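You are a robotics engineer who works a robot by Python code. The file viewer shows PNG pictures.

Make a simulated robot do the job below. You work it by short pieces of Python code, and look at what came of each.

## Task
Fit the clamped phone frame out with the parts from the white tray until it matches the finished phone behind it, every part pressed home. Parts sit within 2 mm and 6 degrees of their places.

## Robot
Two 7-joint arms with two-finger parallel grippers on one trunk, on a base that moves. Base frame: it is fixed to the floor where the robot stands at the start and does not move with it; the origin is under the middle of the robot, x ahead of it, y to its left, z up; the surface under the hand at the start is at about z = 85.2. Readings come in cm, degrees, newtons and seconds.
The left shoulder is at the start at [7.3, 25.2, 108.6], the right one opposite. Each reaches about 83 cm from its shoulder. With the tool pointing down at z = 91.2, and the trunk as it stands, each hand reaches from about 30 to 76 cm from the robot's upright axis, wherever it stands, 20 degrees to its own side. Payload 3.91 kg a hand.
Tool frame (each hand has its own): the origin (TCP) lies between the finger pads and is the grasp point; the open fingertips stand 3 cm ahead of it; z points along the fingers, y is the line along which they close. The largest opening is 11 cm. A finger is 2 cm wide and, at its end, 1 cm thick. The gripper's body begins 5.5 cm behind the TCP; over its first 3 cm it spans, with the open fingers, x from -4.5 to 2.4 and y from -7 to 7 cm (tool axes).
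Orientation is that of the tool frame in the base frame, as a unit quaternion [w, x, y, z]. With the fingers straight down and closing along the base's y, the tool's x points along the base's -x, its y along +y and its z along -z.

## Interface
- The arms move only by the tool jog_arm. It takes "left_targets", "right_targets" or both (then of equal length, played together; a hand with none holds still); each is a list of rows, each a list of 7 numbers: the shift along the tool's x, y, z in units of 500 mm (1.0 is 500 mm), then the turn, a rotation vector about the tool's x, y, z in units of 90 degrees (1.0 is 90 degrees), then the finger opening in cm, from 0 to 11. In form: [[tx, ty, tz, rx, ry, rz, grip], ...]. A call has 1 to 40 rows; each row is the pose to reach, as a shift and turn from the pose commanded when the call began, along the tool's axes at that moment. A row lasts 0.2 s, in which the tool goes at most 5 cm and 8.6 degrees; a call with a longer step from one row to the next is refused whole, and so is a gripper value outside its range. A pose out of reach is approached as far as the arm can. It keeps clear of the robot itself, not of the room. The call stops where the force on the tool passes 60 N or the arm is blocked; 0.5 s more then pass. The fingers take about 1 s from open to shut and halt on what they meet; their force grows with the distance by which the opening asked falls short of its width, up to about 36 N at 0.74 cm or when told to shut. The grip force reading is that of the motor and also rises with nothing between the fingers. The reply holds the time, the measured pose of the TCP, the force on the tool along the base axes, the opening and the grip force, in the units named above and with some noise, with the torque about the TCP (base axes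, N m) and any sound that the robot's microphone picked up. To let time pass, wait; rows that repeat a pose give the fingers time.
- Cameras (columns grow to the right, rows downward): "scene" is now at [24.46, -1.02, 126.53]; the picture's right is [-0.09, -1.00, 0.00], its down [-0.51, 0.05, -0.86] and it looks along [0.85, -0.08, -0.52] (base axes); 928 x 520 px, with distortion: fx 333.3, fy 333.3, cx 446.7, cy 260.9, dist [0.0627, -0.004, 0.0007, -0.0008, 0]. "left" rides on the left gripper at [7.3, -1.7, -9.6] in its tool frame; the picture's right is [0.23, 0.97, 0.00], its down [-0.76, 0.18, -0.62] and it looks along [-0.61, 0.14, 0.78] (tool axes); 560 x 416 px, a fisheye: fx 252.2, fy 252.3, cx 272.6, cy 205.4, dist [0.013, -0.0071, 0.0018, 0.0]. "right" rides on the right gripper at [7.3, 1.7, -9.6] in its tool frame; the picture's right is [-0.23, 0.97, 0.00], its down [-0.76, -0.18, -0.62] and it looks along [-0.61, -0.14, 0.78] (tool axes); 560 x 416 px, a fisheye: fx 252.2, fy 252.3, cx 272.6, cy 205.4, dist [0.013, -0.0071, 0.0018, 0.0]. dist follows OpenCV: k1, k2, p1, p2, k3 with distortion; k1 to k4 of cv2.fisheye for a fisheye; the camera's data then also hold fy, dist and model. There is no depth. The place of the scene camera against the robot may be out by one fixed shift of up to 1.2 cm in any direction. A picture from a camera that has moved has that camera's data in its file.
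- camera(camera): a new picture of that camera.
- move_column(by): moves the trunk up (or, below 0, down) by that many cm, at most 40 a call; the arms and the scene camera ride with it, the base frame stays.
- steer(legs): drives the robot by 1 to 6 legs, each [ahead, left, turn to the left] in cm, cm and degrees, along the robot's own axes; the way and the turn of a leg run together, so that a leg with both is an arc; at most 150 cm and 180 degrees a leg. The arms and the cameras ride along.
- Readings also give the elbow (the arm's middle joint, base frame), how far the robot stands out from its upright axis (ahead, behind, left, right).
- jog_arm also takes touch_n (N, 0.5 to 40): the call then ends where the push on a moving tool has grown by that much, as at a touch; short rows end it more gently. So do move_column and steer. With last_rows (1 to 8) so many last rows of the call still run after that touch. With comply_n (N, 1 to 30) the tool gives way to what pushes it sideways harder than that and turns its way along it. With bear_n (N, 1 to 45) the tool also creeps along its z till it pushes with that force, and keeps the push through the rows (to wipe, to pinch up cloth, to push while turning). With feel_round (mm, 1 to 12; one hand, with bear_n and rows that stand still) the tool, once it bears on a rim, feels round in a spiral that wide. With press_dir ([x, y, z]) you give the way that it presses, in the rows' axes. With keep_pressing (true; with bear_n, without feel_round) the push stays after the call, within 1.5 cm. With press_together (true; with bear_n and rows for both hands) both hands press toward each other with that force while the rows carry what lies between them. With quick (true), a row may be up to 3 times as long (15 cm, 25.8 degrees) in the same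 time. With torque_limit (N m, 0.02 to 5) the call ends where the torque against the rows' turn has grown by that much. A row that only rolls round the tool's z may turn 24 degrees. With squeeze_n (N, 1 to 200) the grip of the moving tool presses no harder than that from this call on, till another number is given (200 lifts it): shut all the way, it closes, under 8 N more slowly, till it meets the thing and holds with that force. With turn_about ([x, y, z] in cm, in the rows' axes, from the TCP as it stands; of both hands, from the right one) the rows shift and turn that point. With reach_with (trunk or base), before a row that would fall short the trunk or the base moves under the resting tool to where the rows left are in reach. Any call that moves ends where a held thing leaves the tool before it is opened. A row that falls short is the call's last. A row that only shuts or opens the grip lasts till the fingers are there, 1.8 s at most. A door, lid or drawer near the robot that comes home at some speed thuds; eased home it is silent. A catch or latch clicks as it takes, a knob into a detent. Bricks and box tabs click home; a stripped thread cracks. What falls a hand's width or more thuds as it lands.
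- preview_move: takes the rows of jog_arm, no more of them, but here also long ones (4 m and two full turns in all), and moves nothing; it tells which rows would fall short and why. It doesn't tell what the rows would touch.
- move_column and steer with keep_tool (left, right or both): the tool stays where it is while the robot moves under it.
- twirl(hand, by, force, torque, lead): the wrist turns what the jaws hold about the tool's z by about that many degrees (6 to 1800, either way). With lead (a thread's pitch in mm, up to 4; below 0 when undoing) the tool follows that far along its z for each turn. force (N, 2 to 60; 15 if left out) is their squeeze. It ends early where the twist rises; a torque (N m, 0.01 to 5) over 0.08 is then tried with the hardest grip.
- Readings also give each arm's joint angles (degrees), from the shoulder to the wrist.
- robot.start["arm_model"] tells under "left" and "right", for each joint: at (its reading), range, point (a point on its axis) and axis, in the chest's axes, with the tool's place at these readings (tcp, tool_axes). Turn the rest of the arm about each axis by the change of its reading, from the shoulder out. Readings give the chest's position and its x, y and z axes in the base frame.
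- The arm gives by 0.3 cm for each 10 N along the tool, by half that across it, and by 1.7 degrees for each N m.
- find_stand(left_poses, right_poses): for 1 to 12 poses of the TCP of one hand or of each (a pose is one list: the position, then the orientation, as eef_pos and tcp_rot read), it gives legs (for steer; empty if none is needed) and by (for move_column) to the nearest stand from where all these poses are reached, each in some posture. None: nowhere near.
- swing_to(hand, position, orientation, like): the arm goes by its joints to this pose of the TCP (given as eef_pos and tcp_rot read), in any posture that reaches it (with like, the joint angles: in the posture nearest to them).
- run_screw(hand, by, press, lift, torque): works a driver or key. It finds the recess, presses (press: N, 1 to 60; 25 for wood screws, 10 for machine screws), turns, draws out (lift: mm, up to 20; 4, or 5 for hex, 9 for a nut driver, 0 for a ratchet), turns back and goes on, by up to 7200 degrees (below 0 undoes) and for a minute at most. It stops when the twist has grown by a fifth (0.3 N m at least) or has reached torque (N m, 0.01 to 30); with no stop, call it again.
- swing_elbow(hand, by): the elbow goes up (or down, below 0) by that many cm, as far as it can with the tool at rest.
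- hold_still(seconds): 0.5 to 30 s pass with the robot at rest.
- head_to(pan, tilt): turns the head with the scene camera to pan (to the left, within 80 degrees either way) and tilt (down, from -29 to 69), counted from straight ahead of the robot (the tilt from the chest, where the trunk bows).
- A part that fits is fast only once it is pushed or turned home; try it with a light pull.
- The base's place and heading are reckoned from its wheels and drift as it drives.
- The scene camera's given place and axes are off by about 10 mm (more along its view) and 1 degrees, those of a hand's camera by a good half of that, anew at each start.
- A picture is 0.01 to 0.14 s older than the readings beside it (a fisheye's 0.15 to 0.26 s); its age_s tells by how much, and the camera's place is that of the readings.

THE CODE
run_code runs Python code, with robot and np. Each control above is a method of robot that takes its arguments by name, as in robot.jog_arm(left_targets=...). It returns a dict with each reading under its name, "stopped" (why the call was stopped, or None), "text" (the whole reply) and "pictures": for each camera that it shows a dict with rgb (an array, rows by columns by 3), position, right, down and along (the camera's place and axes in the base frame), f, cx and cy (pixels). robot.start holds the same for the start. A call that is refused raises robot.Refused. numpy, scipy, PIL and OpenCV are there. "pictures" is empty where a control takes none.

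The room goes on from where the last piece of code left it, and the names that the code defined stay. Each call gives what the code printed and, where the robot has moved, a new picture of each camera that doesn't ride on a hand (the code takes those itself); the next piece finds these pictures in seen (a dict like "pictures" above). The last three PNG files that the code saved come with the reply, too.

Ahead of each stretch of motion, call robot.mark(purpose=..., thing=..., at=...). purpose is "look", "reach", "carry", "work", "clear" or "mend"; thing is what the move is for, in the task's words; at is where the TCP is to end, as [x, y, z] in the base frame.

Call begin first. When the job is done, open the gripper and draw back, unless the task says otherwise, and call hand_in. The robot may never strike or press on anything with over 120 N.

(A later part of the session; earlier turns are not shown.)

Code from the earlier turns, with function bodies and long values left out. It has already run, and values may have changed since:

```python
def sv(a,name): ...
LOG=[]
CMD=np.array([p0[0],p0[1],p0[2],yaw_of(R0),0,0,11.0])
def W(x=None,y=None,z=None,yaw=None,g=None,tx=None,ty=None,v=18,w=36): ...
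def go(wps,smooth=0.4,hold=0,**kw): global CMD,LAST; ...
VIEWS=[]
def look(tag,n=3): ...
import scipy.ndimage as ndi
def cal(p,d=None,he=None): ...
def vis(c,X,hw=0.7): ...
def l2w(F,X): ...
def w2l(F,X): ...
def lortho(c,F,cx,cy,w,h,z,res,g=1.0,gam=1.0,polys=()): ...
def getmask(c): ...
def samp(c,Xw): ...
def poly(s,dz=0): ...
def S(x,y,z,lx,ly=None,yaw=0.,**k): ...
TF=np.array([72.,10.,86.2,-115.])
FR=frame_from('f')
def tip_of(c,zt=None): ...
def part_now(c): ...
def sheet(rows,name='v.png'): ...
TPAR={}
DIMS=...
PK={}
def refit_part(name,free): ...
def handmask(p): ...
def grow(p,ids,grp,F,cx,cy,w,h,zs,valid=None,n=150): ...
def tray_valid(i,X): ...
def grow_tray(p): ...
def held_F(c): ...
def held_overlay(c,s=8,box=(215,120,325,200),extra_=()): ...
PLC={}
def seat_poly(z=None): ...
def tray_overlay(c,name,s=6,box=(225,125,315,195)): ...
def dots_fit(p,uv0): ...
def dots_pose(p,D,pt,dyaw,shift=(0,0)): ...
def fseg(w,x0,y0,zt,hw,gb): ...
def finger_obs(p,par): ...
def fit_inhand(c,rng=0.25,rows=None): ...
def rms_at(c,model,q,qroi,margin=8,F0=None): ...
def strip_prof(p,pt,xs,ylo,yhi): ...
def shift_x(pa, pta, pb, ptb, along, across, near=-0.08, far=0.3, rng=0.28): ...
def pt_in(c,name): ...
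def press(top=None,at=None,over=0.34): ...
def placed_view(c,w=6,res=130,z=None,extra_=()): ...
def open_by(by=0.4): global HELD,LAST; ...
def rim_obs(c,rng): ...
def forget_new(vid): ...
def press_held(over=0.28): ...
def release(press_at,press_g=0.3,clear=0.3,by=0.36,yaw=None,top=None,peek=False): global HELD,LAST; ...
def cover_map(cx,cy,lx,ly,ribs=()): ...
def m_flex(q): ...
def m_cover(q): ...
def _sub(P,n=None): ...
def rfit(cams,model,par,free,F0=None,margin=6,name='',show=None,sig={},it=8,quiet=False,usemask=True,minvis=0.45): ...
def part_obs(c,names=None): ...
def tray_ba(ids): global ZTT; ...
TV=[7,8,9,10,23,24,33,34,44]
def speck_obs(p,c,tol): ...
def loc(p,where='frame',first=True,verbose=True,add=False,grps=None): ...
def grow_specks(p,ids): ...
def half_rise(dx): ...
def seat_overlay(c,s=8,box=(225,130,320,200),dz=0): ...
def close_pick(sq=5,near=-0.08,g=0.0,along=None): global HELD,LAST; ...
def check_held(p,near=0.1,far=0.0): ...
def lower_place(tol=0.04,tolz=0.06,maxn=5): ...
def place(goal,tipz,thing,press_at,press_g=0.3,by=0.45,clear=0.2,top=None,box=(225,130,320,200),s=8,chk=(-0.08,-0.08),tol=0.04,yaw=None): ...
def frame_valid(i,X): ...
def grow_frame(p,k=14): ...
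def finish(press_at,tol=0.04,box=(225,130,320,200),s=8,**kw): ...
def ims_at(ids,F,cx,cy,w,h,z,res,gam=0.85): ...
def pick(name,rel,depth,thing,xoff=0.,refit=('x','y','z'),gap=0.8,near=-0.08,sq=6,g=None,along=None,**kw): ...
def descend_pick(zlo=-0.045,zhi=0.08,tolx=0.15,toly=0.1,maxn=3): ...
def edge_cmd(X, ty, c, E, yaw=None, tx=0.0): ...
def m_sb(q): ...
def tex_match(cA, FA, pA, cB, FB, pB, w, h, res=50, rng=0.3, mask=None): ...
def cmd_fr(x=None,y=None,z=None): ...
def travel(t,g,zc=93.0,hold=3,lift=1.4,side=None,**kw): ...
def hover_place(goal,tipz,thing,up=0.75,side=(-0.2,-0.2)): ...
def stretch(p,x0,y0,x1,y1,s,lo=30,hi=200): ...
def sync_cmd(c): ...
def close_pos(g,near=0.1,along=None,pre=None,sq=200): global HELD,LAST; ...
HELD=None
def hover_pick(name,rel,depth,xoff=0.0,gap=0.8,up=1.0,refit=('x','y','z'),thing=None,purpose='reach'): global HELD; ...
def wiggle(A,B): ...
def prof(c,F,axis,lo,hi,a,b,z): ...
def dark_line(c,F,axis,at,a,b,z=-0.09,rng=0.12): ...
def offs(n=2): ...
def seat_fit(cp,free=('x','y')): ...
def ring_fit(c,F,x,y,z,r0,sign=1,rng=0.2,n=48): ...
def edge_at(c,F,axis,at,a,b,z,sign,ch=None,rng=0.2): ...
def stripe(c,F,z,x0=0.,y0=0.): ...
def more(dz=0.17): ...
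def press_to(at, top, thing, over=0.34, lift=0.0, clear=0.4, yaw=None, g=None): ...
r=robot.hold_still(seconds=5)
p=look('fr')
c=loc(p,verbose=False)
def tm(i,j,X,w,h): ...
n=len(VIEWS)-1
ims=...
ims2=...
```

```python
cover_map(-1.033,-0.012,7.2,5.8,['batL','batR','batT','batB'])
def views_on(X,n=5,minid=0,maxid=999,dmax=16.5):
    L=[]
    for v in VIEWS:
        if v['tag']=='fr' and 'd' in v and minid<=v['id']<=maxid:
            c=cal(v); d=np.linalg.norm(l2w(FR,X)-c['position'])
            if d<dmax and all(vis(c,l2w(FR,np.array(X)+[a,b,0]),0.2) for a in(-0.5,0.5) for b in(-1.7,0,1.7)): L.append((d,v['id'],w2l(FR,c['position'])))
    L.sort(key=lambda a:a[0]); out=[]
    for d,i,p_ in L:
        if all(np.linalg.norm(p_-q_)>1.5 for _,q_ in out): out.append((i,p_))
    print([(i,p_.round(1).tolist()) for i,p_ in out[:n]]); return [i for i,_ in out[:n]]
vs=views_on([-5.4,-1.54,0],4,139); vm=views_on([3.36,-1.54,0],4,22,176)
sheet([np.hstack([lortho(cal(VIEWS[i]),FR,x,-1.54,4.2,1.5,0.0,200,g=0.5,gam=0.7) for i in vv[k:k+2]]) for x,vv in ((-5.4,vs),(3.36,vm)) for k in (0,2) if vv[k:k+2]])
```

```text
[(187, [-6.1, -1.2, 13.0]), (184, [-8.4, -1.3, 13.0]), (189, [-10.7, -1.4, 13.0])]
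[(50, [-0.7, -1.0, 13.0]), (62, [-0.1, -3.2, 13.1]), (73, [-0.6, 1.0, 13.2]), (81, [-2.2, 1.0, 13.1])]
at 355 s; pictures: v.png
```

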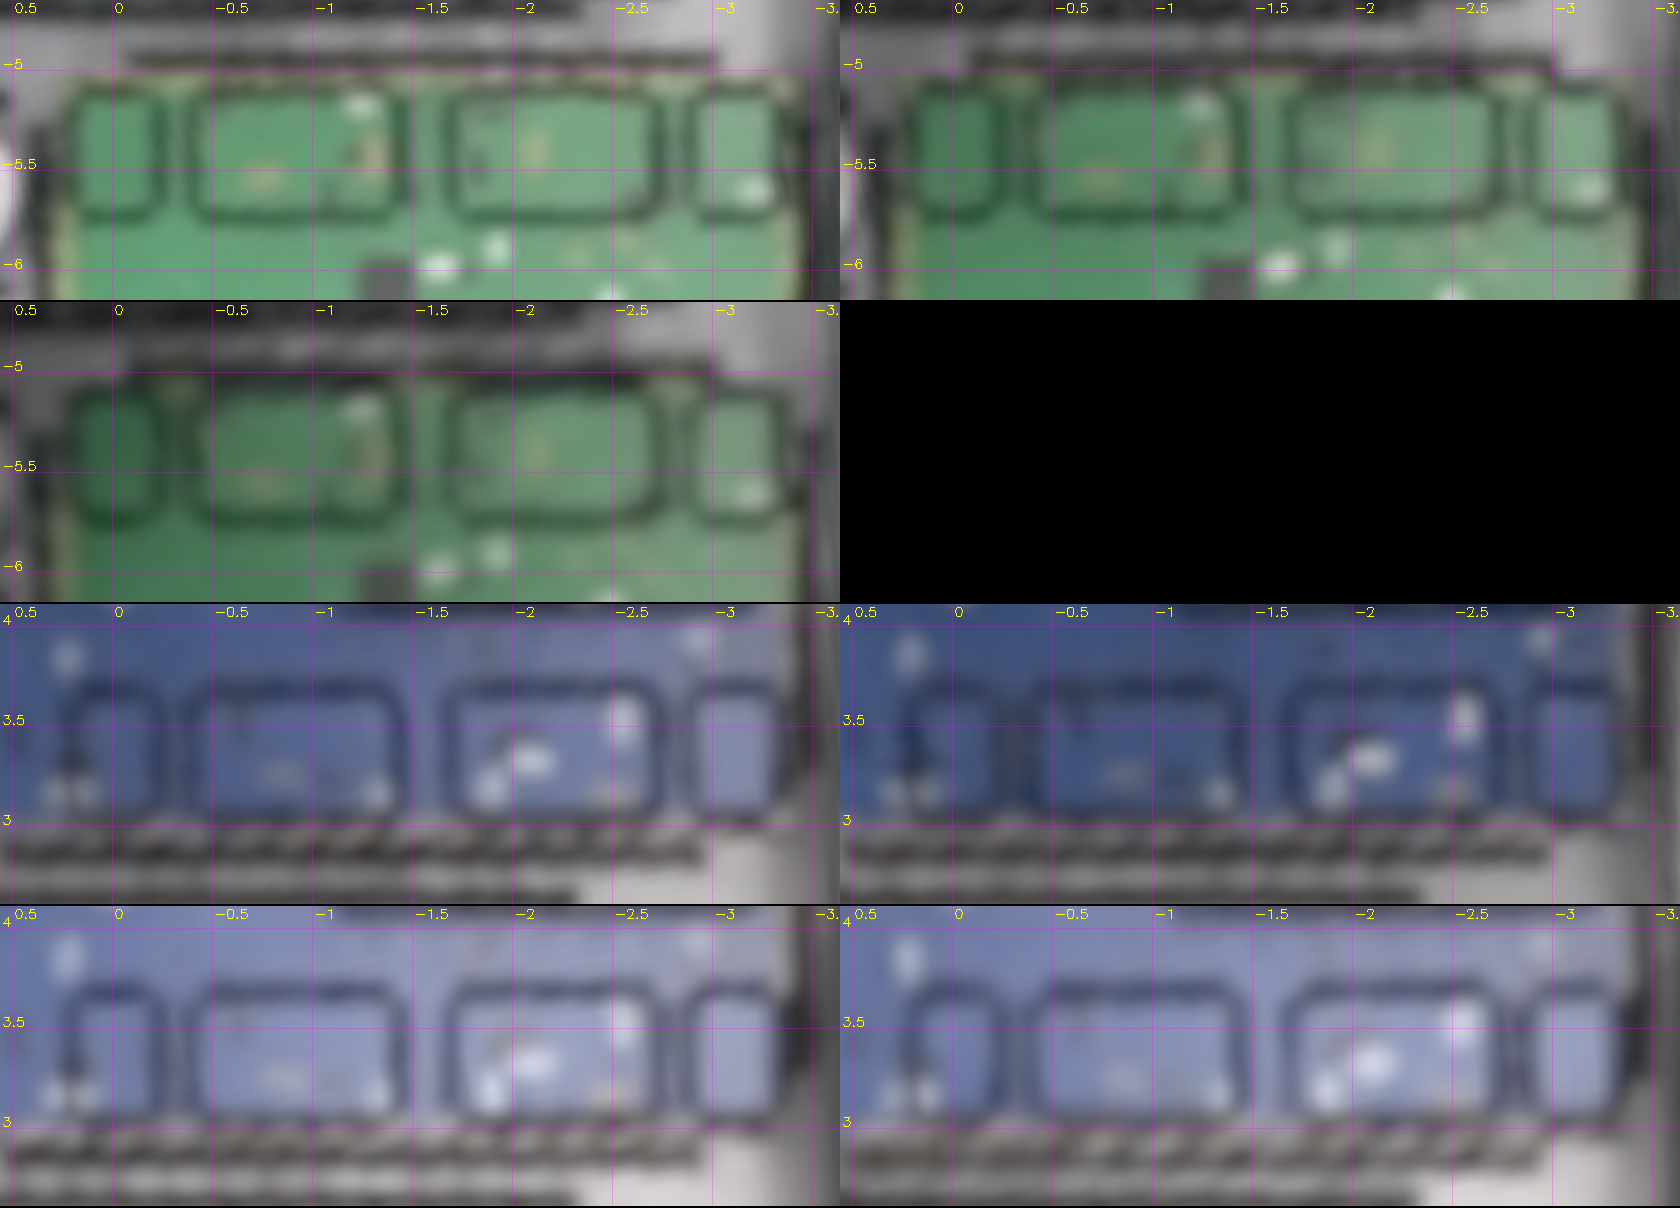

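```python
for nm,vv,xc in (('sb',vs,-5.41),('mb',vm,3.357)):
    for i in vv:
        c=cal(VIEWS[i]); f=lambda ax,at,a,b: (dark_line(c,FR,ax,at,a,b,z=0.0,rng=0.07) or [np.nan])[0]
        Y=np.array([f(1,y,xc-0.2,xc+0.2) for y in (0.21,-0.23,-0.39,-1.41,-1.69,-2.71,-2.88,-3.32)])
        X=np.array([f(0,xc+d,a,b) for d in (-0.325,0.325) for a,b in ((-1.1,-0.6),(-2.45,-1.95))])
        print(nm,i,'Y',Y.round(2),'centres',((Y[::2]+Y[1::2])/2).round(3),'X',X.round(2),round(X.mean(),3))
def tray_views(name,dmax=20):
    q=TPAR[name]; X=l2w(TF,[q['x'],q['y'],q['z']]); out=[]
    for i in TV:
        c=cal(VIEWS[i])
        if np.linalg.norm(X-c['position'])<dmax and vis(c,X,0.2): out.append((i,(w2l(TF,c['position'])-[q['x'],q['y'],0]).round(1).tolist()))
    print(name,out); return [i for i,_ in out]
TPAR['teal'].update(x=1.1,y=-9.55,z=0.33,lx=9.4,ly=0.8,cl=0.55)
tv=tray_views('teal'); ov=tray_views('orflex')
sheet([lortho(cal(VIEWS[i]),TF,-9.55,-1.1,0,0,0,1) if 0 else np.rot90(lortho(cal(VIEWS[i]),TF,TPAR[n]['x'],TPAR[n]['y'],2.0,10.8,0.33,130,g=0.5,gam=0.8),-1).copy() for n,vv in (('teal',tv[-3:]),('orflex',ov[-2:])) for i in vv])
```

```text
sb 187 Y [ 0.2  -0.23 -0.4  -1.44 -1.69 -2.73 -2.89 -3.33] centres [-0.015 -0.92  -2.21  -3.11 ] X [-5.74 -5.74 -5.12 -5.11] -5.423
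sb 184 Y [ 0.19 -0.23 -0.4  -1.44 -1.69 -2.72 -2.89 -3.34] centres [-0.02  -0.92  -2.205 -3.115] X [-5.73 -5.73 -5.09 -5.09] -5.405
sb 189 Y [ 0.19 -0.23 -0.4  -1.44 -1.69 -2.73 -2.89 -3.34] centres [-0.02  -0.92  -2.21  -3.115] X [-5.74 -5.75 -5.02 -5.05] -5.385
mb 50 Y [ 0.21 -0.23 -0.4  -1.44 -1.69 -2.72 -2.89 -3.34] centres [-0.01  -0.92  -2.205 -3.115] X [3.05 3.04 3.67 3.69] 3.364
mb 62 Y [ 0.2  -0.23 -0.4  -1.43 -1.69 -2.71 -2.89 -3.31] centres [-0.015 -0.915 -2.2   -3.1  ] X [3.06 3.05 3.68 3.69] 3.372
mb 73 Y [ 0.21 -0.23 -0.4  -1.44 -1.69 -2.72 -2.89 -3.36] centres [-0.01  -0.92  -2.205 -3.125] X [3.04 3.04 3.68 3.69] 3.364
mb 81 Y [ 0.2  -0.23 -0.4  -1.44 -1.69 -2.73 -2.87 -3.36] centres [-0.015 -0.92  -2.21  -3.115] X [3.03 3.04 3.68 3.69] 3.362
teal [(7, [7.0, 4.2, 15.9]), (23, [10.1, 1.6, 14.1]), (24, [10.3, 1.7, 12.7]), (33, [-11.6, 0.8, 14.1]), (54, [-6.7, 7.9, 14.0]), (66, [-2.7, 8.4, 14.1]), (139, [-9.1, 3.0, 14.0]), (153, [-9.3, 2.9, 14.1])]
orflex [(33, [-1.8, 0.7, 14.1]), (34, [-2.0, 0.9, 12.8]), (44, [-7.1, 2.7, 14.1]), (77, [-6.1, 6.7, 14.2]), (85, [-2.9, 2.8, 14.1]), (113, [-9.9, 2.8, 14.2]), (114, [-10.1, 3.0, 13.0]), (139, [0.8, 2.9, 14.0]), (153, [0.6, 2.8, 14.1])]
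at 355 s; pictures: v.png
```

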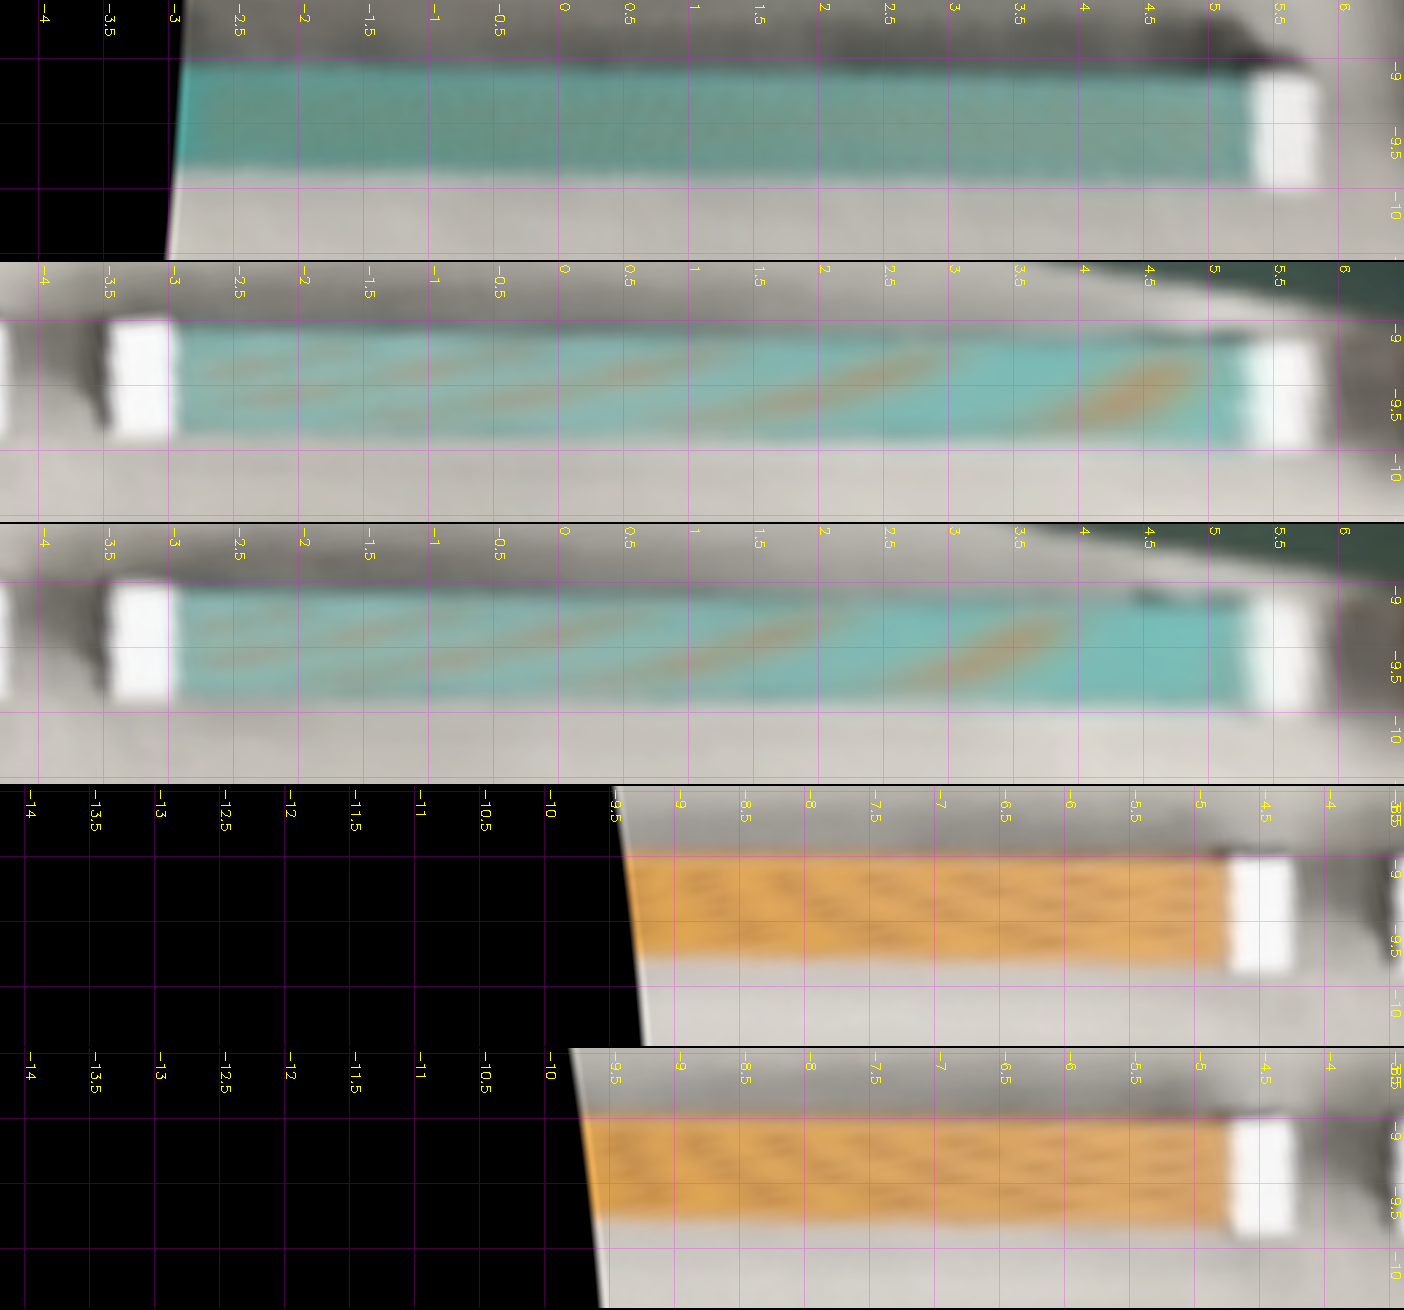

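```python
def edge2(c,F,axis,at,a,b,z,sign,ch,rng=0.22):
    o=np.arange(-rng,rng+1e-6,0.01); t=np.linspace(a,b,31); X=np.zeros((len(o),len(t),3)); X[...,2]=z; X[...,axis]=at+o[:,None]; X[...,1-axis]=t[None,:]
    v,uv=samp(c,l2w(F,X)); u=uv[[0,len(o)//2,-1]][:,[0,15,-1]].reshape(-1,2).round().astype(int)
    if u.min()<2 or u[:,0].max()>557 or u[:,1].max()>413 or v.mean()<8: return np.nan
    if ch[-1] and not getmask(c)[u[:,1],u[:,0]].all(): return np.nan
    g=v.mean(1)@np.array(ch[:3],float); d=sign*ndi.gaussian_filter1d(g,2.5,order=1,mode='nearest')
    if d.max()<0.5: return np.nan
    w=np.clip(d-0.5*d.max(),0,None); return at+(w*o).sum()/w.sum()
def flex_meas(c,F,x,y,z,yaw,name,mask=True):
    k=np.radians(yaw); ch=([1,0,0] if name=='teal' else [0,0,1])+[mask]; lum=[0.3,0.55,0.15,mask]; out={}
    for s in (-1,1):
        yy=y+s*4.39*k
        out['in%+d'%s]=edge2(c,F,0,x+s*4.14,yy-0.25,yy+0.25,z,s,lum)-s*4.14
        e=[edge2(c,F,1,yy+t*0.45,x+s*4.39-0.12,x+s*4.39+0.12,z,-t,lum) for t in (-1,1)]; out['cy%+d'%s]=np.mean(e); out['cw%+d'%s]=e[1]-e[0]
    return out
for n,vv in (('teal',tv),('orflex',ov)):
    x,y=(1.19,-9.5) if n=='teal' else (-8.87,-9.39)
    for i in vv:
        c=cal(VIEWS[i]); print(n,i,(w2l(TF,c['position'])-[x,y,0]).round(1),{k:round(v,3) for k,v in flex_meas(c,TF,x,y,0.33,-0.64,n).items()})
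```

```text
teal 7 [ 7.   4.2 15.9] {'in-1': np.float64(1.242), 'cy-1': np.float64(nan), 'cw-1': np.float64(nan), 'in+1': nan, 'cy+1': np.float64(nan), 'cw+1': nan}
teal 23 [10.   1.6 14.1] {'in-1': np.float64(1.256), 'cy-1': np.float64(nan), 'cw-1': nan, 'in+1': np.float64(1.188), 'cy+1': np.float64(nan), 'cw+1': np.float64(nan)}
teal 24 [10.2  1.7 12.7] {'in-1': np.float64(1.276), 'cy-1': np.float64(nan), 'cw-1': nan, 'in+1': np.float64(1.187), 'cy+1': np.float64(-9.491), 'cw+1': np.float64(0.73)}
teal 33 [-11.7   0.7  14.1] {'in-1': np.float64(1.191), 'cy-1': np.float64(nan), 'cw-1': np.float64(nan), 'in+1': nan, 'cy+1': np.float64(nan), 'cw+1': nan}
teal 54 [-6.8  7.9 14. ] {'in-1': np.float64(1.189), 'cy-1': np.float64(-9.423), 'cw-1': np.float64(0.876), 'in+1': np.float64(1.194), 'cy+1': np.float64(-9.502), 'cw+1': np.float64(0.726)}
teal 66 [-2.8  8.3 14.1] {'in-1': nan, 'cy-1': np.float64(nan), 'cw-1': nan, 'in+1': np.float64(1.211), 'cy+1': np.float64(-9.558), 'cw+1': np.float64(0.875)}
teal 139 [-9.2  2.9 14. ] {'in-1': np.float64(1.188), 'cy-1': np.float64(-9.449), 'cw-1': np.float64(0.892), 'in+1': nan, 'cy+1': np.float64(nan), 'cw+1': nan}
teal 153 [-9.4  2.9 14.1] {'in-1': np.float64(1.193), 'cy-1': np.float64(-9.454), 'cw-1': np.float64(0.876), 'in+1': nan, 'cy+1': np.float64(nan), 'cw+1': nan}
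orflex 33 [-1.7  0.6 14.1] {'in-1': np.float64(-8.847), 'cy-1': np.float64(nan), 'cw-1': np.float64(nan), 'in+1': np.float64(-8.853), 'cy+1': np.float64(nan), 'cw+1': np.float64(nan)}
orflex 34 [-1.9  0.8 12.8] {'in-1': np.float64(-8.86), 'cy-1': np.float64(-9.33), 'cw-1': np.float64(0.76), 'in+1': nan, 'cy+1': np.float64(nan), 'cw+1': np.float64(nan)}
orflex 44 [-7.1  2.7 14.1] {'in-1': np.float64(-8.908), 'cy-1': np.float64(-9.342), 'cw-1': np.float64(0.85), 'in+1': nan, 'cy+1': np.float64(nan), 'cw+1': nan}
orflex 77 [-6.   6.7 14.2] {'in-1': np.float64(-8.895), 'cy-1': np.float64(-9.334), 'cw-1': np.float64(0.871), 'in+1': np.float64(-8.907), 'cy+1': np.float64(-9.435), 'cw+1': np.float64(0.835)}
orflex 85 [-2.9  2.8 14.1] {'in-1': nan, 'cy-1': np.float64(nan), 'cw-1': nan, 'in+1': np.float64(-8.88), 'cy+1': np.float64(-9.456), 'cw+1': np.float64(0.855)}
orflex 113 [-9.8  2.7 14.2] {'in-1': np.float64(-8.902), 'cy-1': np.float64(-9.36), 'cw-1': np.float64(0.895), 'in+1': nan, 'cy+1': np.float64(nan), 'cw+1': nan}
orflex 114 [-10.    2.9  13. ] {'in-1': np.float64(-8.912), 'cy-1': np.float64(-9.359), 'cw-1': np.float64(0.875), 'in+1': nan, 'cy+1': np.float64(nan), 'cw+1': nan}
orflex 139 [ 0.9  2.8 14. ] {'in-1': nan, 'cy-1': np.float64(nan), 'cw-1': nan, 'in+1': np.float64(-8.857), 'cy+1': np.float64(-9.453), 'cw+1': np.float64(0.861)}
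orflex 153 [ 0.6  2.8 14.1] {'in-1': nan, 'cy-1': np.float64(nan), 'cw-1': nan, 'in+1': np.float64(-8.853), 'cy+1': np.float64(-9.454), 'cw+1': np.float64(0.873)}
at 355 s; pictures: none, as the robot has not moved
```

```python
for n,(x,y) in (('teal',(1.21,-9.51)),('orflex',(-8.865,-9.40))):
    TPAR[n].update(x=x,y=y,z=0.29,lx=9.28,ly=0.8,cl=0.5,cw=0.9,t=0.05,yaw=-0.64); DIMS[n]=(9.28,0.8)
rows=[]
TPAR['teal']=rfit([cal(VIEWS[i]) for i in (7,23,54,66,139)],m_flex,TPAR['teal'],('x','y','z','yaw'),name='teal',show=rows,sig=dict(z=0.03),margin=4)
TPAR['orflex']=rfit([cal(VIEWS[i]) for i in (33,44,77,85,139)],m_flex,TPAR['orflex'],('x','y','z','yaw'),name='orflex',show=rows,sig=dict(z=0.03),margin=4)
ok=abs(TPAR['teal']['z']-0.29)<0.07 and abs(TPAR['teal']['x']-1.21)<0.1
if ok:
    PK['skip']=None
    c=hover_pick('teal',0,0.18,xoff=0.0,thing='teal flex cable',gap=0.8,refit=()); grow_tray(VIEWS[-1])
    q=rfit([c],m_flex,TPAR['teal'],('x','y','yaw'),name='teal1',show=rows,margin=4,minvis=0.2); q=TPAR['teal']
    print({k:round(float(v),3) for k,v in flex_meas(c,TF,q['x'],q['y'],q['z'],q['yaw'],'teal',False).items()})
    rows=[tray_overlay(c,'teal',5,(215,55,340,240))]+rows
sheet(rows)
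```

```text
teal   x 1.196(2) y -9.500(2) z 0.293(3) yaw -0.740(26) rms 8.3 nv 5
orflex x -8.866(2) y -9.407(1) z 0.263(4) yaw -0.675(22) rms 9.4 nv 5
t 359.0 F [-0.42, -0.02, 0.28] w 1.59 gf 0.0 elb 111 
loc v191 tray 5/12 matT 9/11 marks [0.3] lines 3 (0.25) pts 0.36 sd 0.012 true-cmd [-0.36  0.04  0.02] [-0.13 -0.13 -0.16]
grew 3 6
teal1  x 1.196(6) y -9.485(11) yaw -0.285(142) rms 15.8 nv 1
{'in-1': 1.19, 'cy-1': -9.458, 'cw-1': 0.865, 'in+1': 1.202, 'cy+1': -9.706, 'cw+1': 0.981}
at 359 s; pictures: scene, v.png
```

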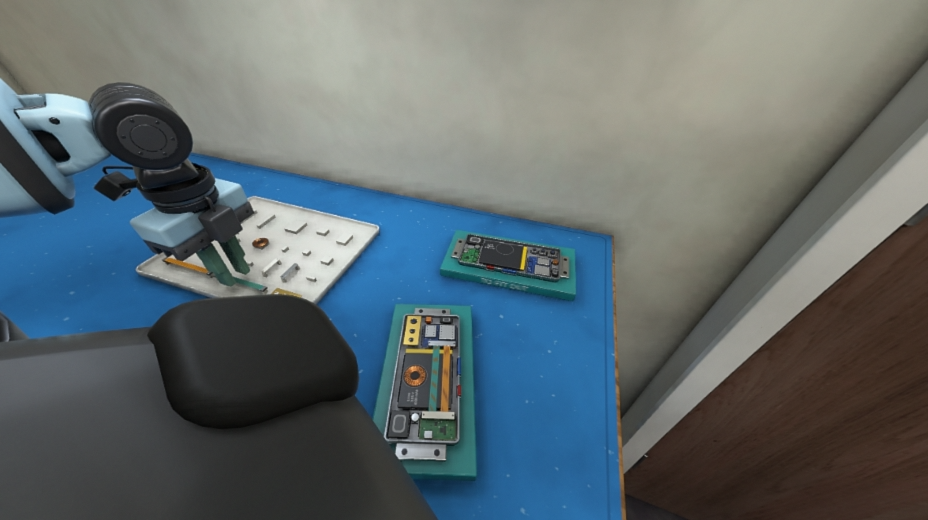

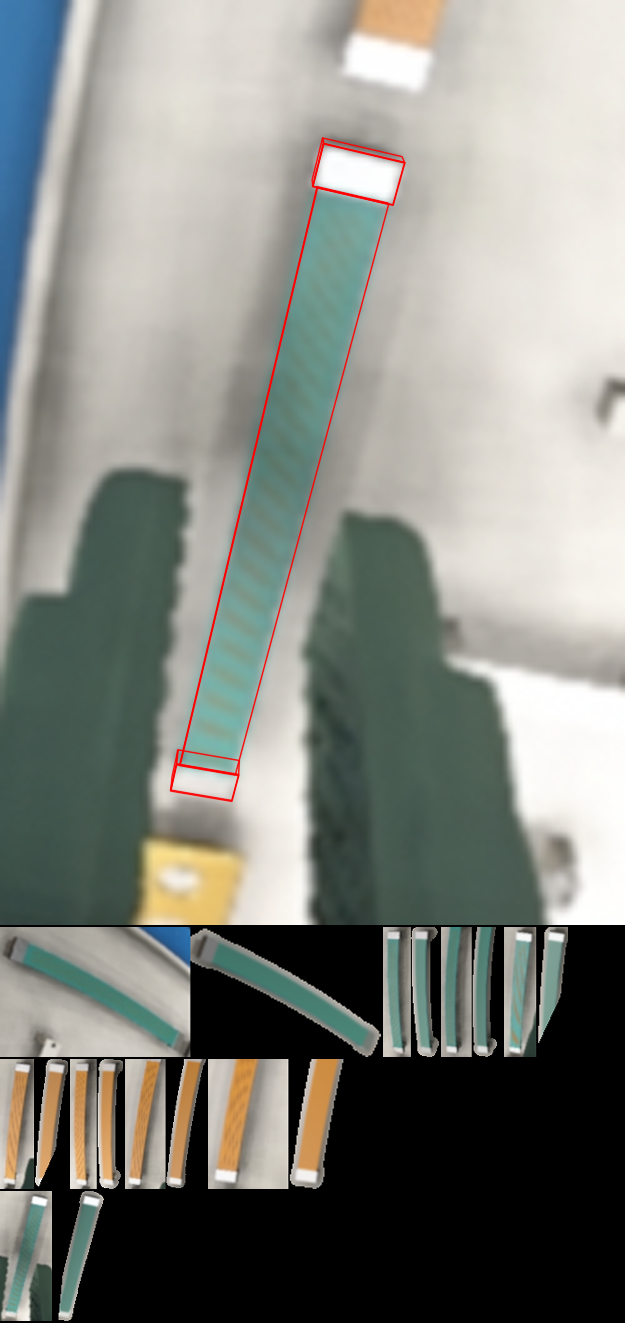

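```python
TPAR['teal'].update(z=0.285,yaw=-0.66)
c=descend_pick(zlo=-0.03,zhi=0.08,tolx=0.3,toly=0.09); q=TPAR['teal']
print({k:round(float(v),3) for k,v in flex_meas(c,TF,q['x'],q['y'],q['z'],q['yaw'],'teal',False).items()})
PK['skip']='teal'; PK['rows']=[]; c=close_pick(sq=6,near=0.2); PK['skip']=None; print(HELD['pt'],HELD['w'])
print({k:round(float(v),3) for k,v in flex_meas(c,held_F(c),0,0,q['z'],0,'teal',False).items()})
sv(np.hstack([tray_overlay(cal(VIEWS[-2]),'teal',5,(215,55,340,240)),held_overlay(c,5,(215,55,340,240))]),'v.png')
```

```text
t 360.5 F [-0.15, -0.24, -0.1] w 1.59 gf 0.0 elb 112 
grip err (tool x,y) 0.050 -0.060 dz 0.011 yaw -0.26
{'in-1': 1.193, 'cy-1': -9.458, 'cw-1': 0.87, 'in+1': 1.211, 'cy+1': -9.602, 'cw+1': 0.679}
t 361.9 F [-0.03, -0.09, 0.11] w 0.73 gf 11.9 elb 112 
pre [ 0.11  -0.041  3.009] closed [ 0.085 -0.094  3.025]
shift 0.02 ncc 0.91
depth 0.183
[0.105 0.018 3.017] 0.73
{'in-1': -0.01, 'cy-1': -0.02, 'cw-1': 0.874, 'in+1': nan, 'cy+1': nan, 'cw+1': nan}
at 362 s; pictures: scene, v.png
```

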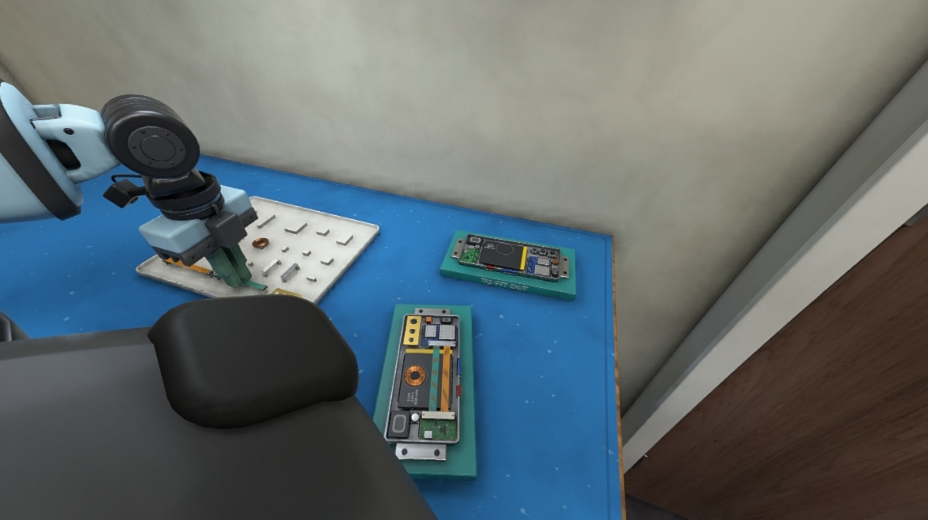

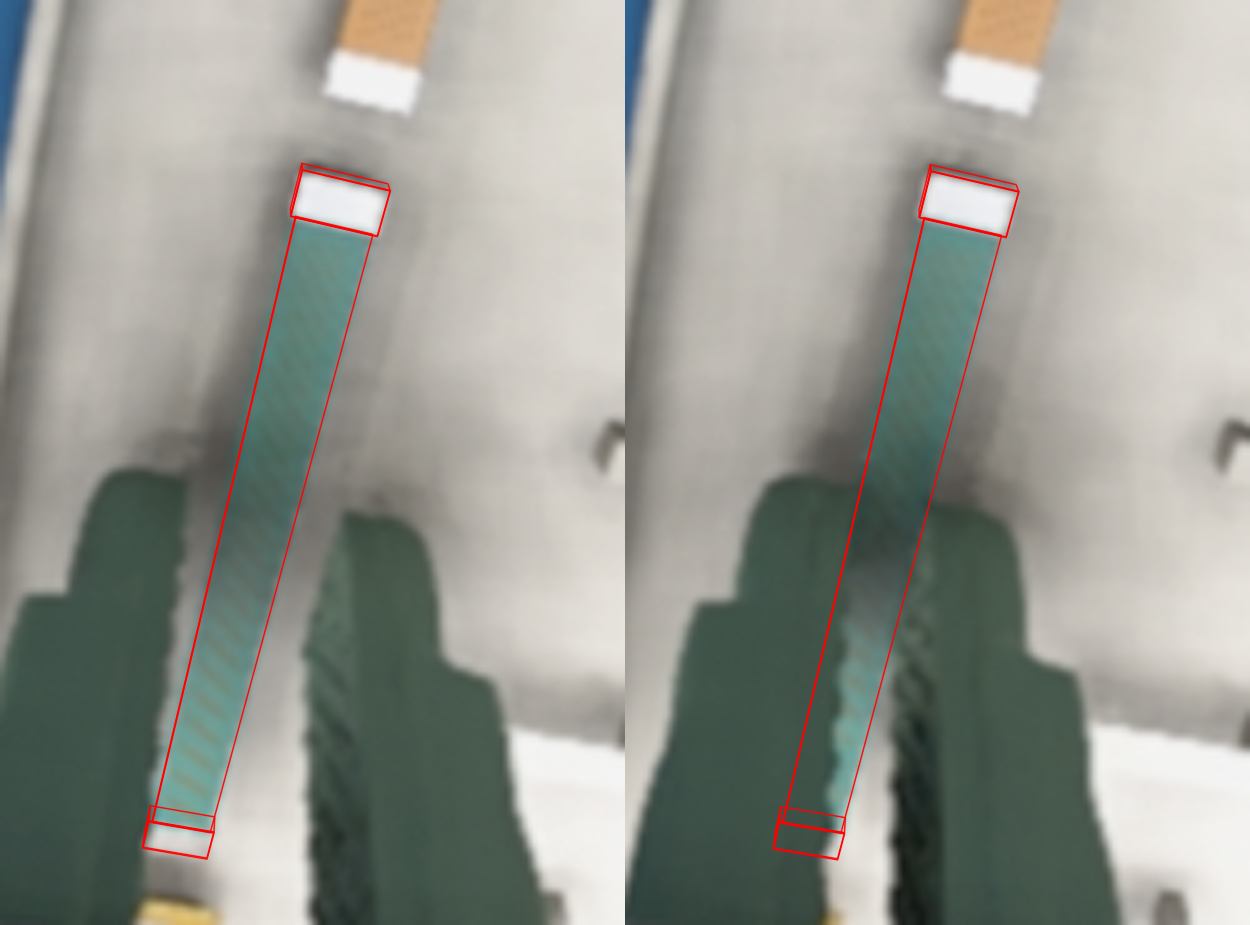

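```python
HELD['pt'][0]+=0.008
def strip_line(c,F,z,name,xs_=(-3.8,-3,-2.2,-1.5,2.2,3.0,3.7),y0=0.,x0=0.):
    ch=[-1,1,0,False] if name=='teal' else [1,0,-1,False]
    R=np.array([edge2(c,F,1,y0+0.4,x0+x-0.3,x0+x+0.3,z,-1,ch,0.15) for x in xs_]); L=np.array([edge2(c,F,1,y0-0.4,x0+x-0.3,x0+x+0.3,z,1,ch,0.15) for x in xs_])
    return (R-y0).round(3),(L-y0).round(3)
print('tray ',strip_line(cal(VIEWS[-1]),held_F(cal(VIEWS[-1])),0.285,'teal'))
c=hover_place([-1.028,-0.92,0.305,0.0],0.26,'teal flex cable',side=(0.22,0.18))
print({k:round(float(v),3) for k,v in flex_meas(c,held_F(c),0,0,0.285,0,'teal',False).items()}); print(strip_line(c,held_F(c),0.285,'teal'))
box=(215,50,340,240); fen=[poly(S(x,-0.92,0,0.64,1.035)) for x in (-5.42,3.365)]
sv(held_overlay(c,6,box,extra_=fen),'v.png')
```

```text
tray  (array([0.392, 0.395, 0.404, 0.401, 0.411, 0.407, 0.425]), array([-0.433, -0.43 , -0.43 , -0.433,    nan,    nan,    nan]))
t 366.0 F [-0.08, 0.05, -0.06] w 0.73 gf 11.6 elb 106 
release top z 0.44, drop 0.14
loc v194 frame 7/9 mat 14/15 marks [0.1 0.4] lines 22 (0.16) pts 0.13 sd 0.007 true-cmd [-0.14  0.15 -0.1 ] [-0.05  0.11 -0.18]
part at [-0.802 -0.791  1.129 -0.182] err [-0.226 -0.129 -0.686  0.182] tip z 0.946 tilt [ 0.082 -0.081]
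{'in-1': -0.023, 'cy-1': -0.027, 'cw-1': 0.909, 'in+1': nan, 'cy+1': nan, 'cw+1': nan}
(array([0.418, 0.428, 0.427, 0.423, 0.422, 0.442, 0.457]), array([-0.444, -0.445, -0.447, -0.45 ,    nan,    nan,    nan]))
at 366 s; pictures: scene, v.png
```

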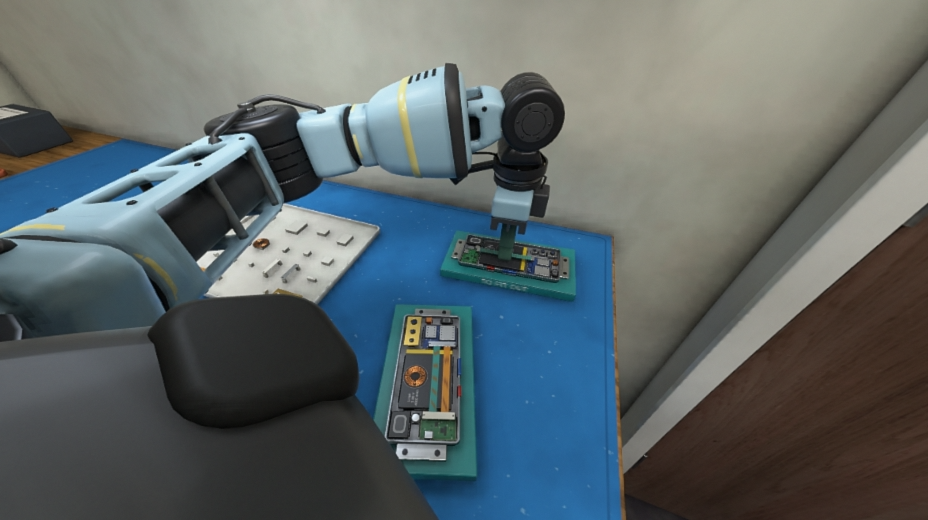

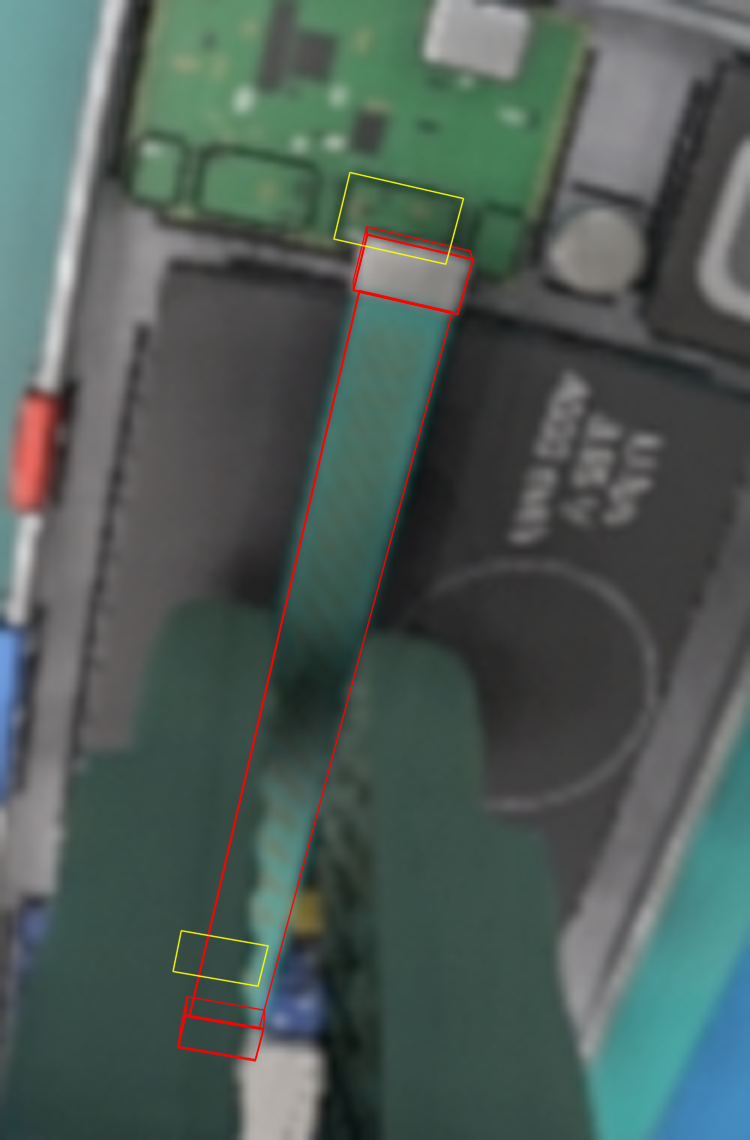

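```python
HELD['dyaw']=0.15; HELD['pt'][1]=0.01; HELD['pt'][0]+=0.012
c=lower_place(tol=0.03,tolz=0.06,maxn=1); offs()
print({k:round(float(v),3) for k,v in flex_meas(c,held_F(c),0,0,0.285,0,'teal',False).items()})
sv(held_overlay(c,6,box,extra_=fen),'v.png')
```

```text
off [ 0.05  -0.038  0.063 -0.053] tip z 0.324 Fz -0.06 
194 cmd [-0.598 -0.615  4.25 ] true-cmd [-0.095 -0.19  -0.103] [111.0, 54.2, -74.5, 96.0, 85.5, -98.3, -14.8]
195 cmd [-0.812 -0.736  3.564] true-cmd [-0.046 -0.229 -0.04 ] [110.3, 54.6, -74.6, 96.6, 85.1, -97.6, -14.7]
{'in-1': -0.015, 'cy-1': -0.006, 'cw-1': 0.904, 'in+1': nan, 'cy+1': nan, 'cw+1': nan}
at 368 s; pictures: scene, v.png
```

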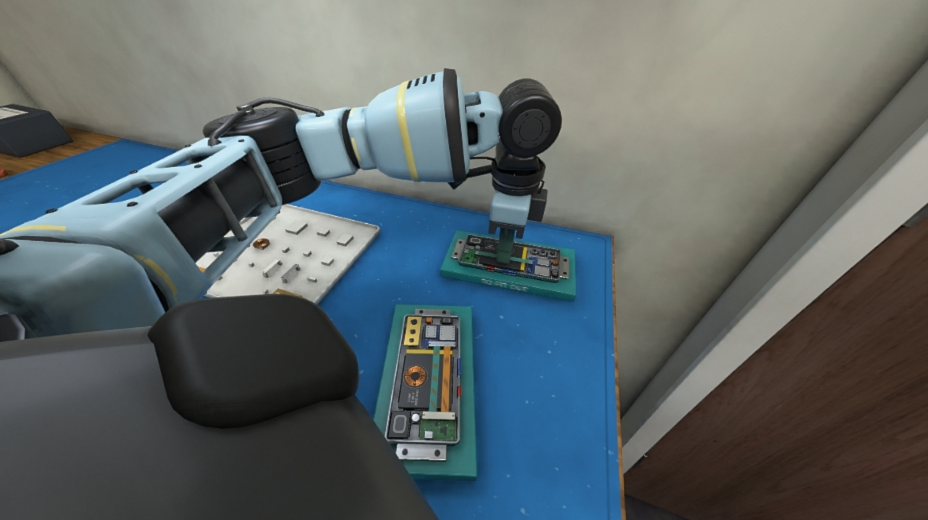

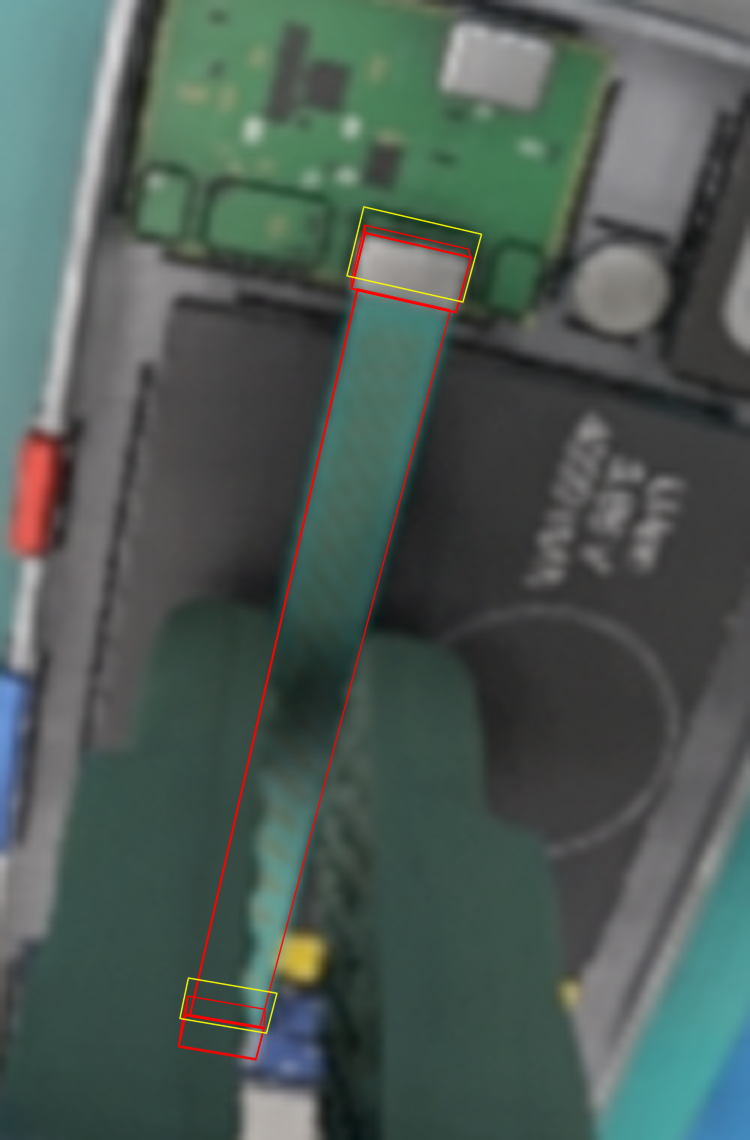

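```python
def nudge(dx,dy,dz,dyaw=0):
    a=w2l(FR,CMD[:3]); B=cmd_fr(a[0]+dx,a[1]+dy,a[2]+dz)
    r=go([W(*B,yaw=CMD[3]+dyaw,v=1.5)],smooth=0.1,hold=3); p=look('fr'); c=loc(p,verbose=False); print('off',(part_now(c)-PLC['rel']).round(3),'tip',w2l(FR,tip_of(c)).round(3),p['q']); return c
c=nudge(-0.035,0.025,-0.06)
```

```text
t 368.4 F [0.18, 0.42, 0.12] w 0.73 gf 12.1 elb 106 
off [ 0.016  0.069 -0.044 -0.024] tip [-0.946 -0.844  0.216] [110.2, 54.6, -74.6, 96.4, 85.0, -97.5, -14.9]
at 368 s; pictures: scene
```

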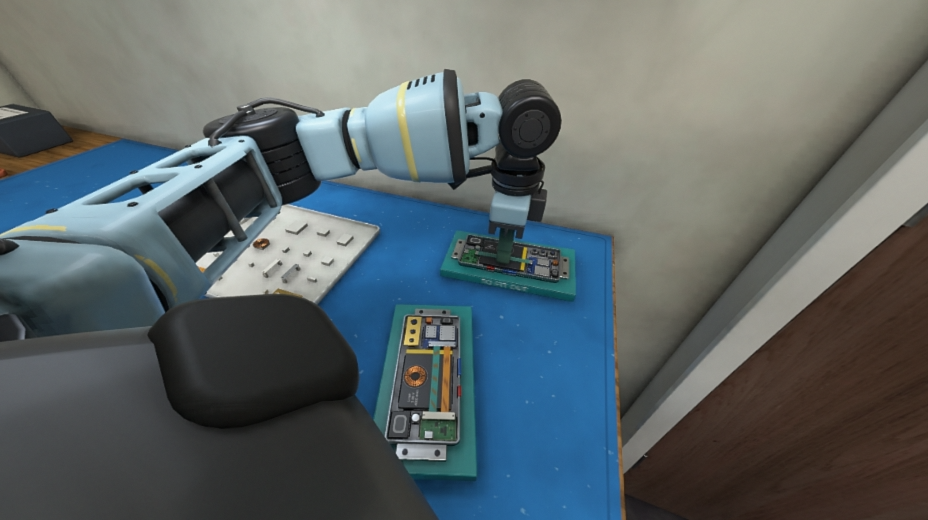

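```python
def nudge(dx,dy,dz,dyaw=0,T=0.8):
    a=w2l(FR,CMD[:3]); B=cmd_fr(a[0]+dx,a[1]+dy,a[2]+dz); L=np.linalg.norm([dx,dy,dz])
    r=go([W(*B,yaw=CMD[3]+dyaw,v=max(L,1e-3)/T,w=max(abs(dyaw),1e-3)/T)],smooth=0.15,hold=2); p=look('fr'); c=loc(p,verbose=False); print('off',(part_now(c)-PLC['rel']).round(3),'tip',w2l(FR,tip_of(c)).round(3),p['q']); return c
c=nudge(0.0,-0.05,0.0)
```

```text
t 369.9 F [-0.04, -0.17, -0.44] w 0.73 gf 12.2 elb 106 
off [ 0.019  0.058 -0.041 -0.022] tip [-0.943 -0.854  0.219] [110.2, 54.6, -74.6, 96.4, 85.0, -97.5, -14.9]
at 370 s; pictures: scene
```

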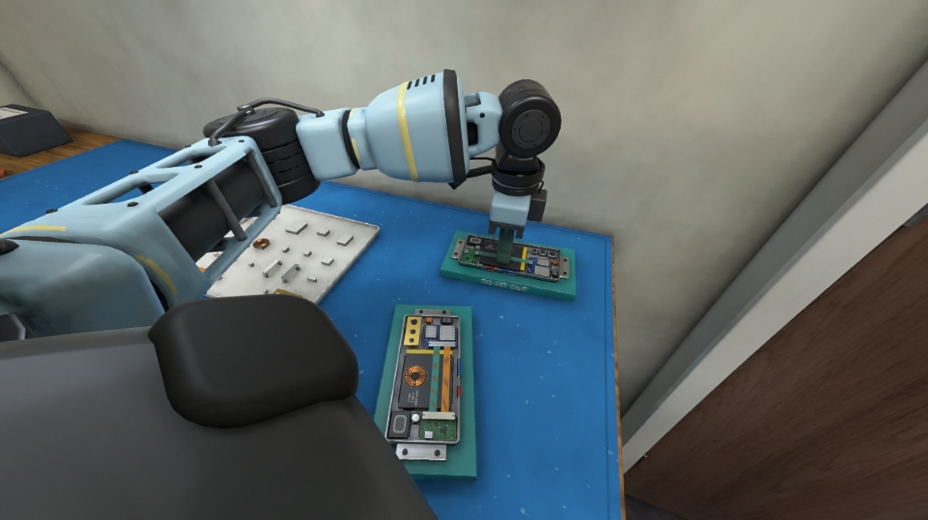

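```python
a=w2l(FR,CMD[:3]); print(a)
c=wiggle((a[0]-0.01,-0.60,a[2]+0.04),(a[0]-0.015,-0.70,a[2]+0.035))
```

```text
[-0.847 -0.761  3.504]
t 371.4 F [-0.29, -0.25, -0.53] w 0.73 gf 11.6 elb 106 
[ 0.031  0.059 -0.015 -0.056] [-0.931 -0.853  0.245] [110.2, 54.6, -74.6, 96.4, 85.0, -97.6, -14.9]
at 371 s; pictures: scene
```

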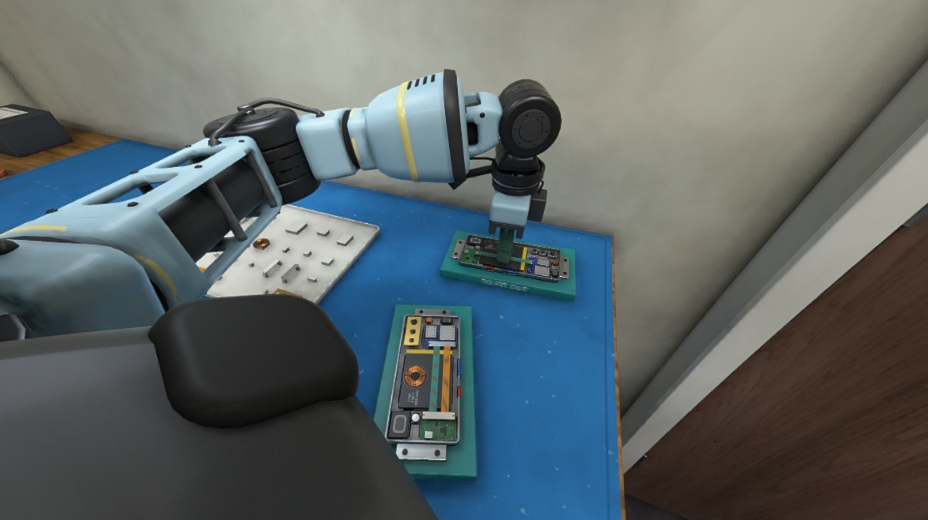

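```python
def jab(dx,dy,dz=0.0):
    a=w2l(FR,CMD[:3]); B=cmd_fr(a[0]+dx,a[1]+dy,a[2]+dz)
    r=go([W(*B,v=1.5)],smooth=0.1,hold=3); p=look('fr'); c=loc(p,verbose=False); print('off',(part_now(c)-PLC['rel']).round(3),'tip',w2l(FR,tip_of(c)).round(3),p['q']); return c
c=jab(-0.02,-0.04)
```

```text
t 372.3 F [-0.08, -0.23, -0.02] w 0.73 gf 11.9 elb 106 
off [ 0.017  0.071 -0.029 -0.019] tip [-0.946 -0.841  0.231] [110.2, 54.6, -74.6, 96.4, 85.0, -97.6, -14.9]
at 372 s; pictures: scene
```

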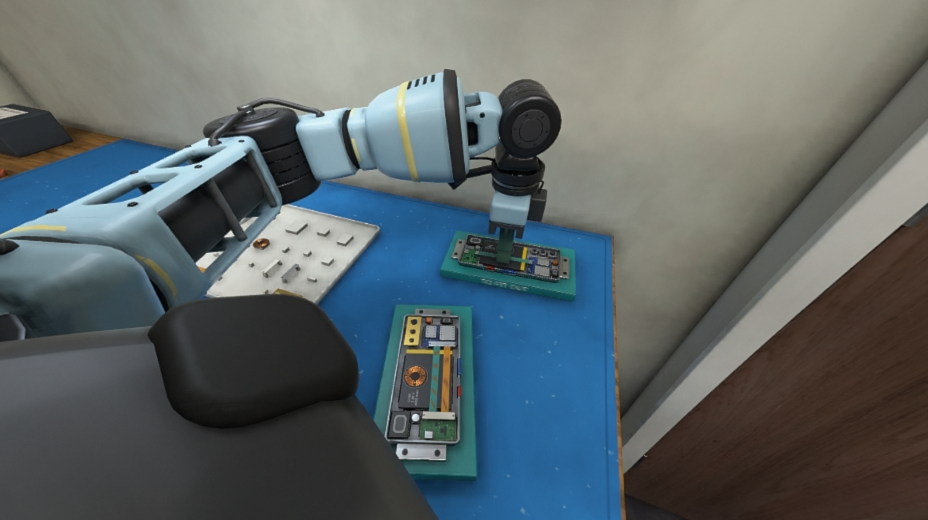

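```python
c=nudge(-0.005,-0.075,0.0,T=0.9)
```

```text
t 374.0 F [0.05, -0.29, 0.01] w 0.73 gf 11.8 elb 106 
off [ 0.039 -0.025 -0.028 -0.021] tip [-0.923 -0.938  0.232] [110.2, 54.6, -74.6, 96.6, 85.0, -97.6, -14.7]
at 374 s; pictures: scene
```

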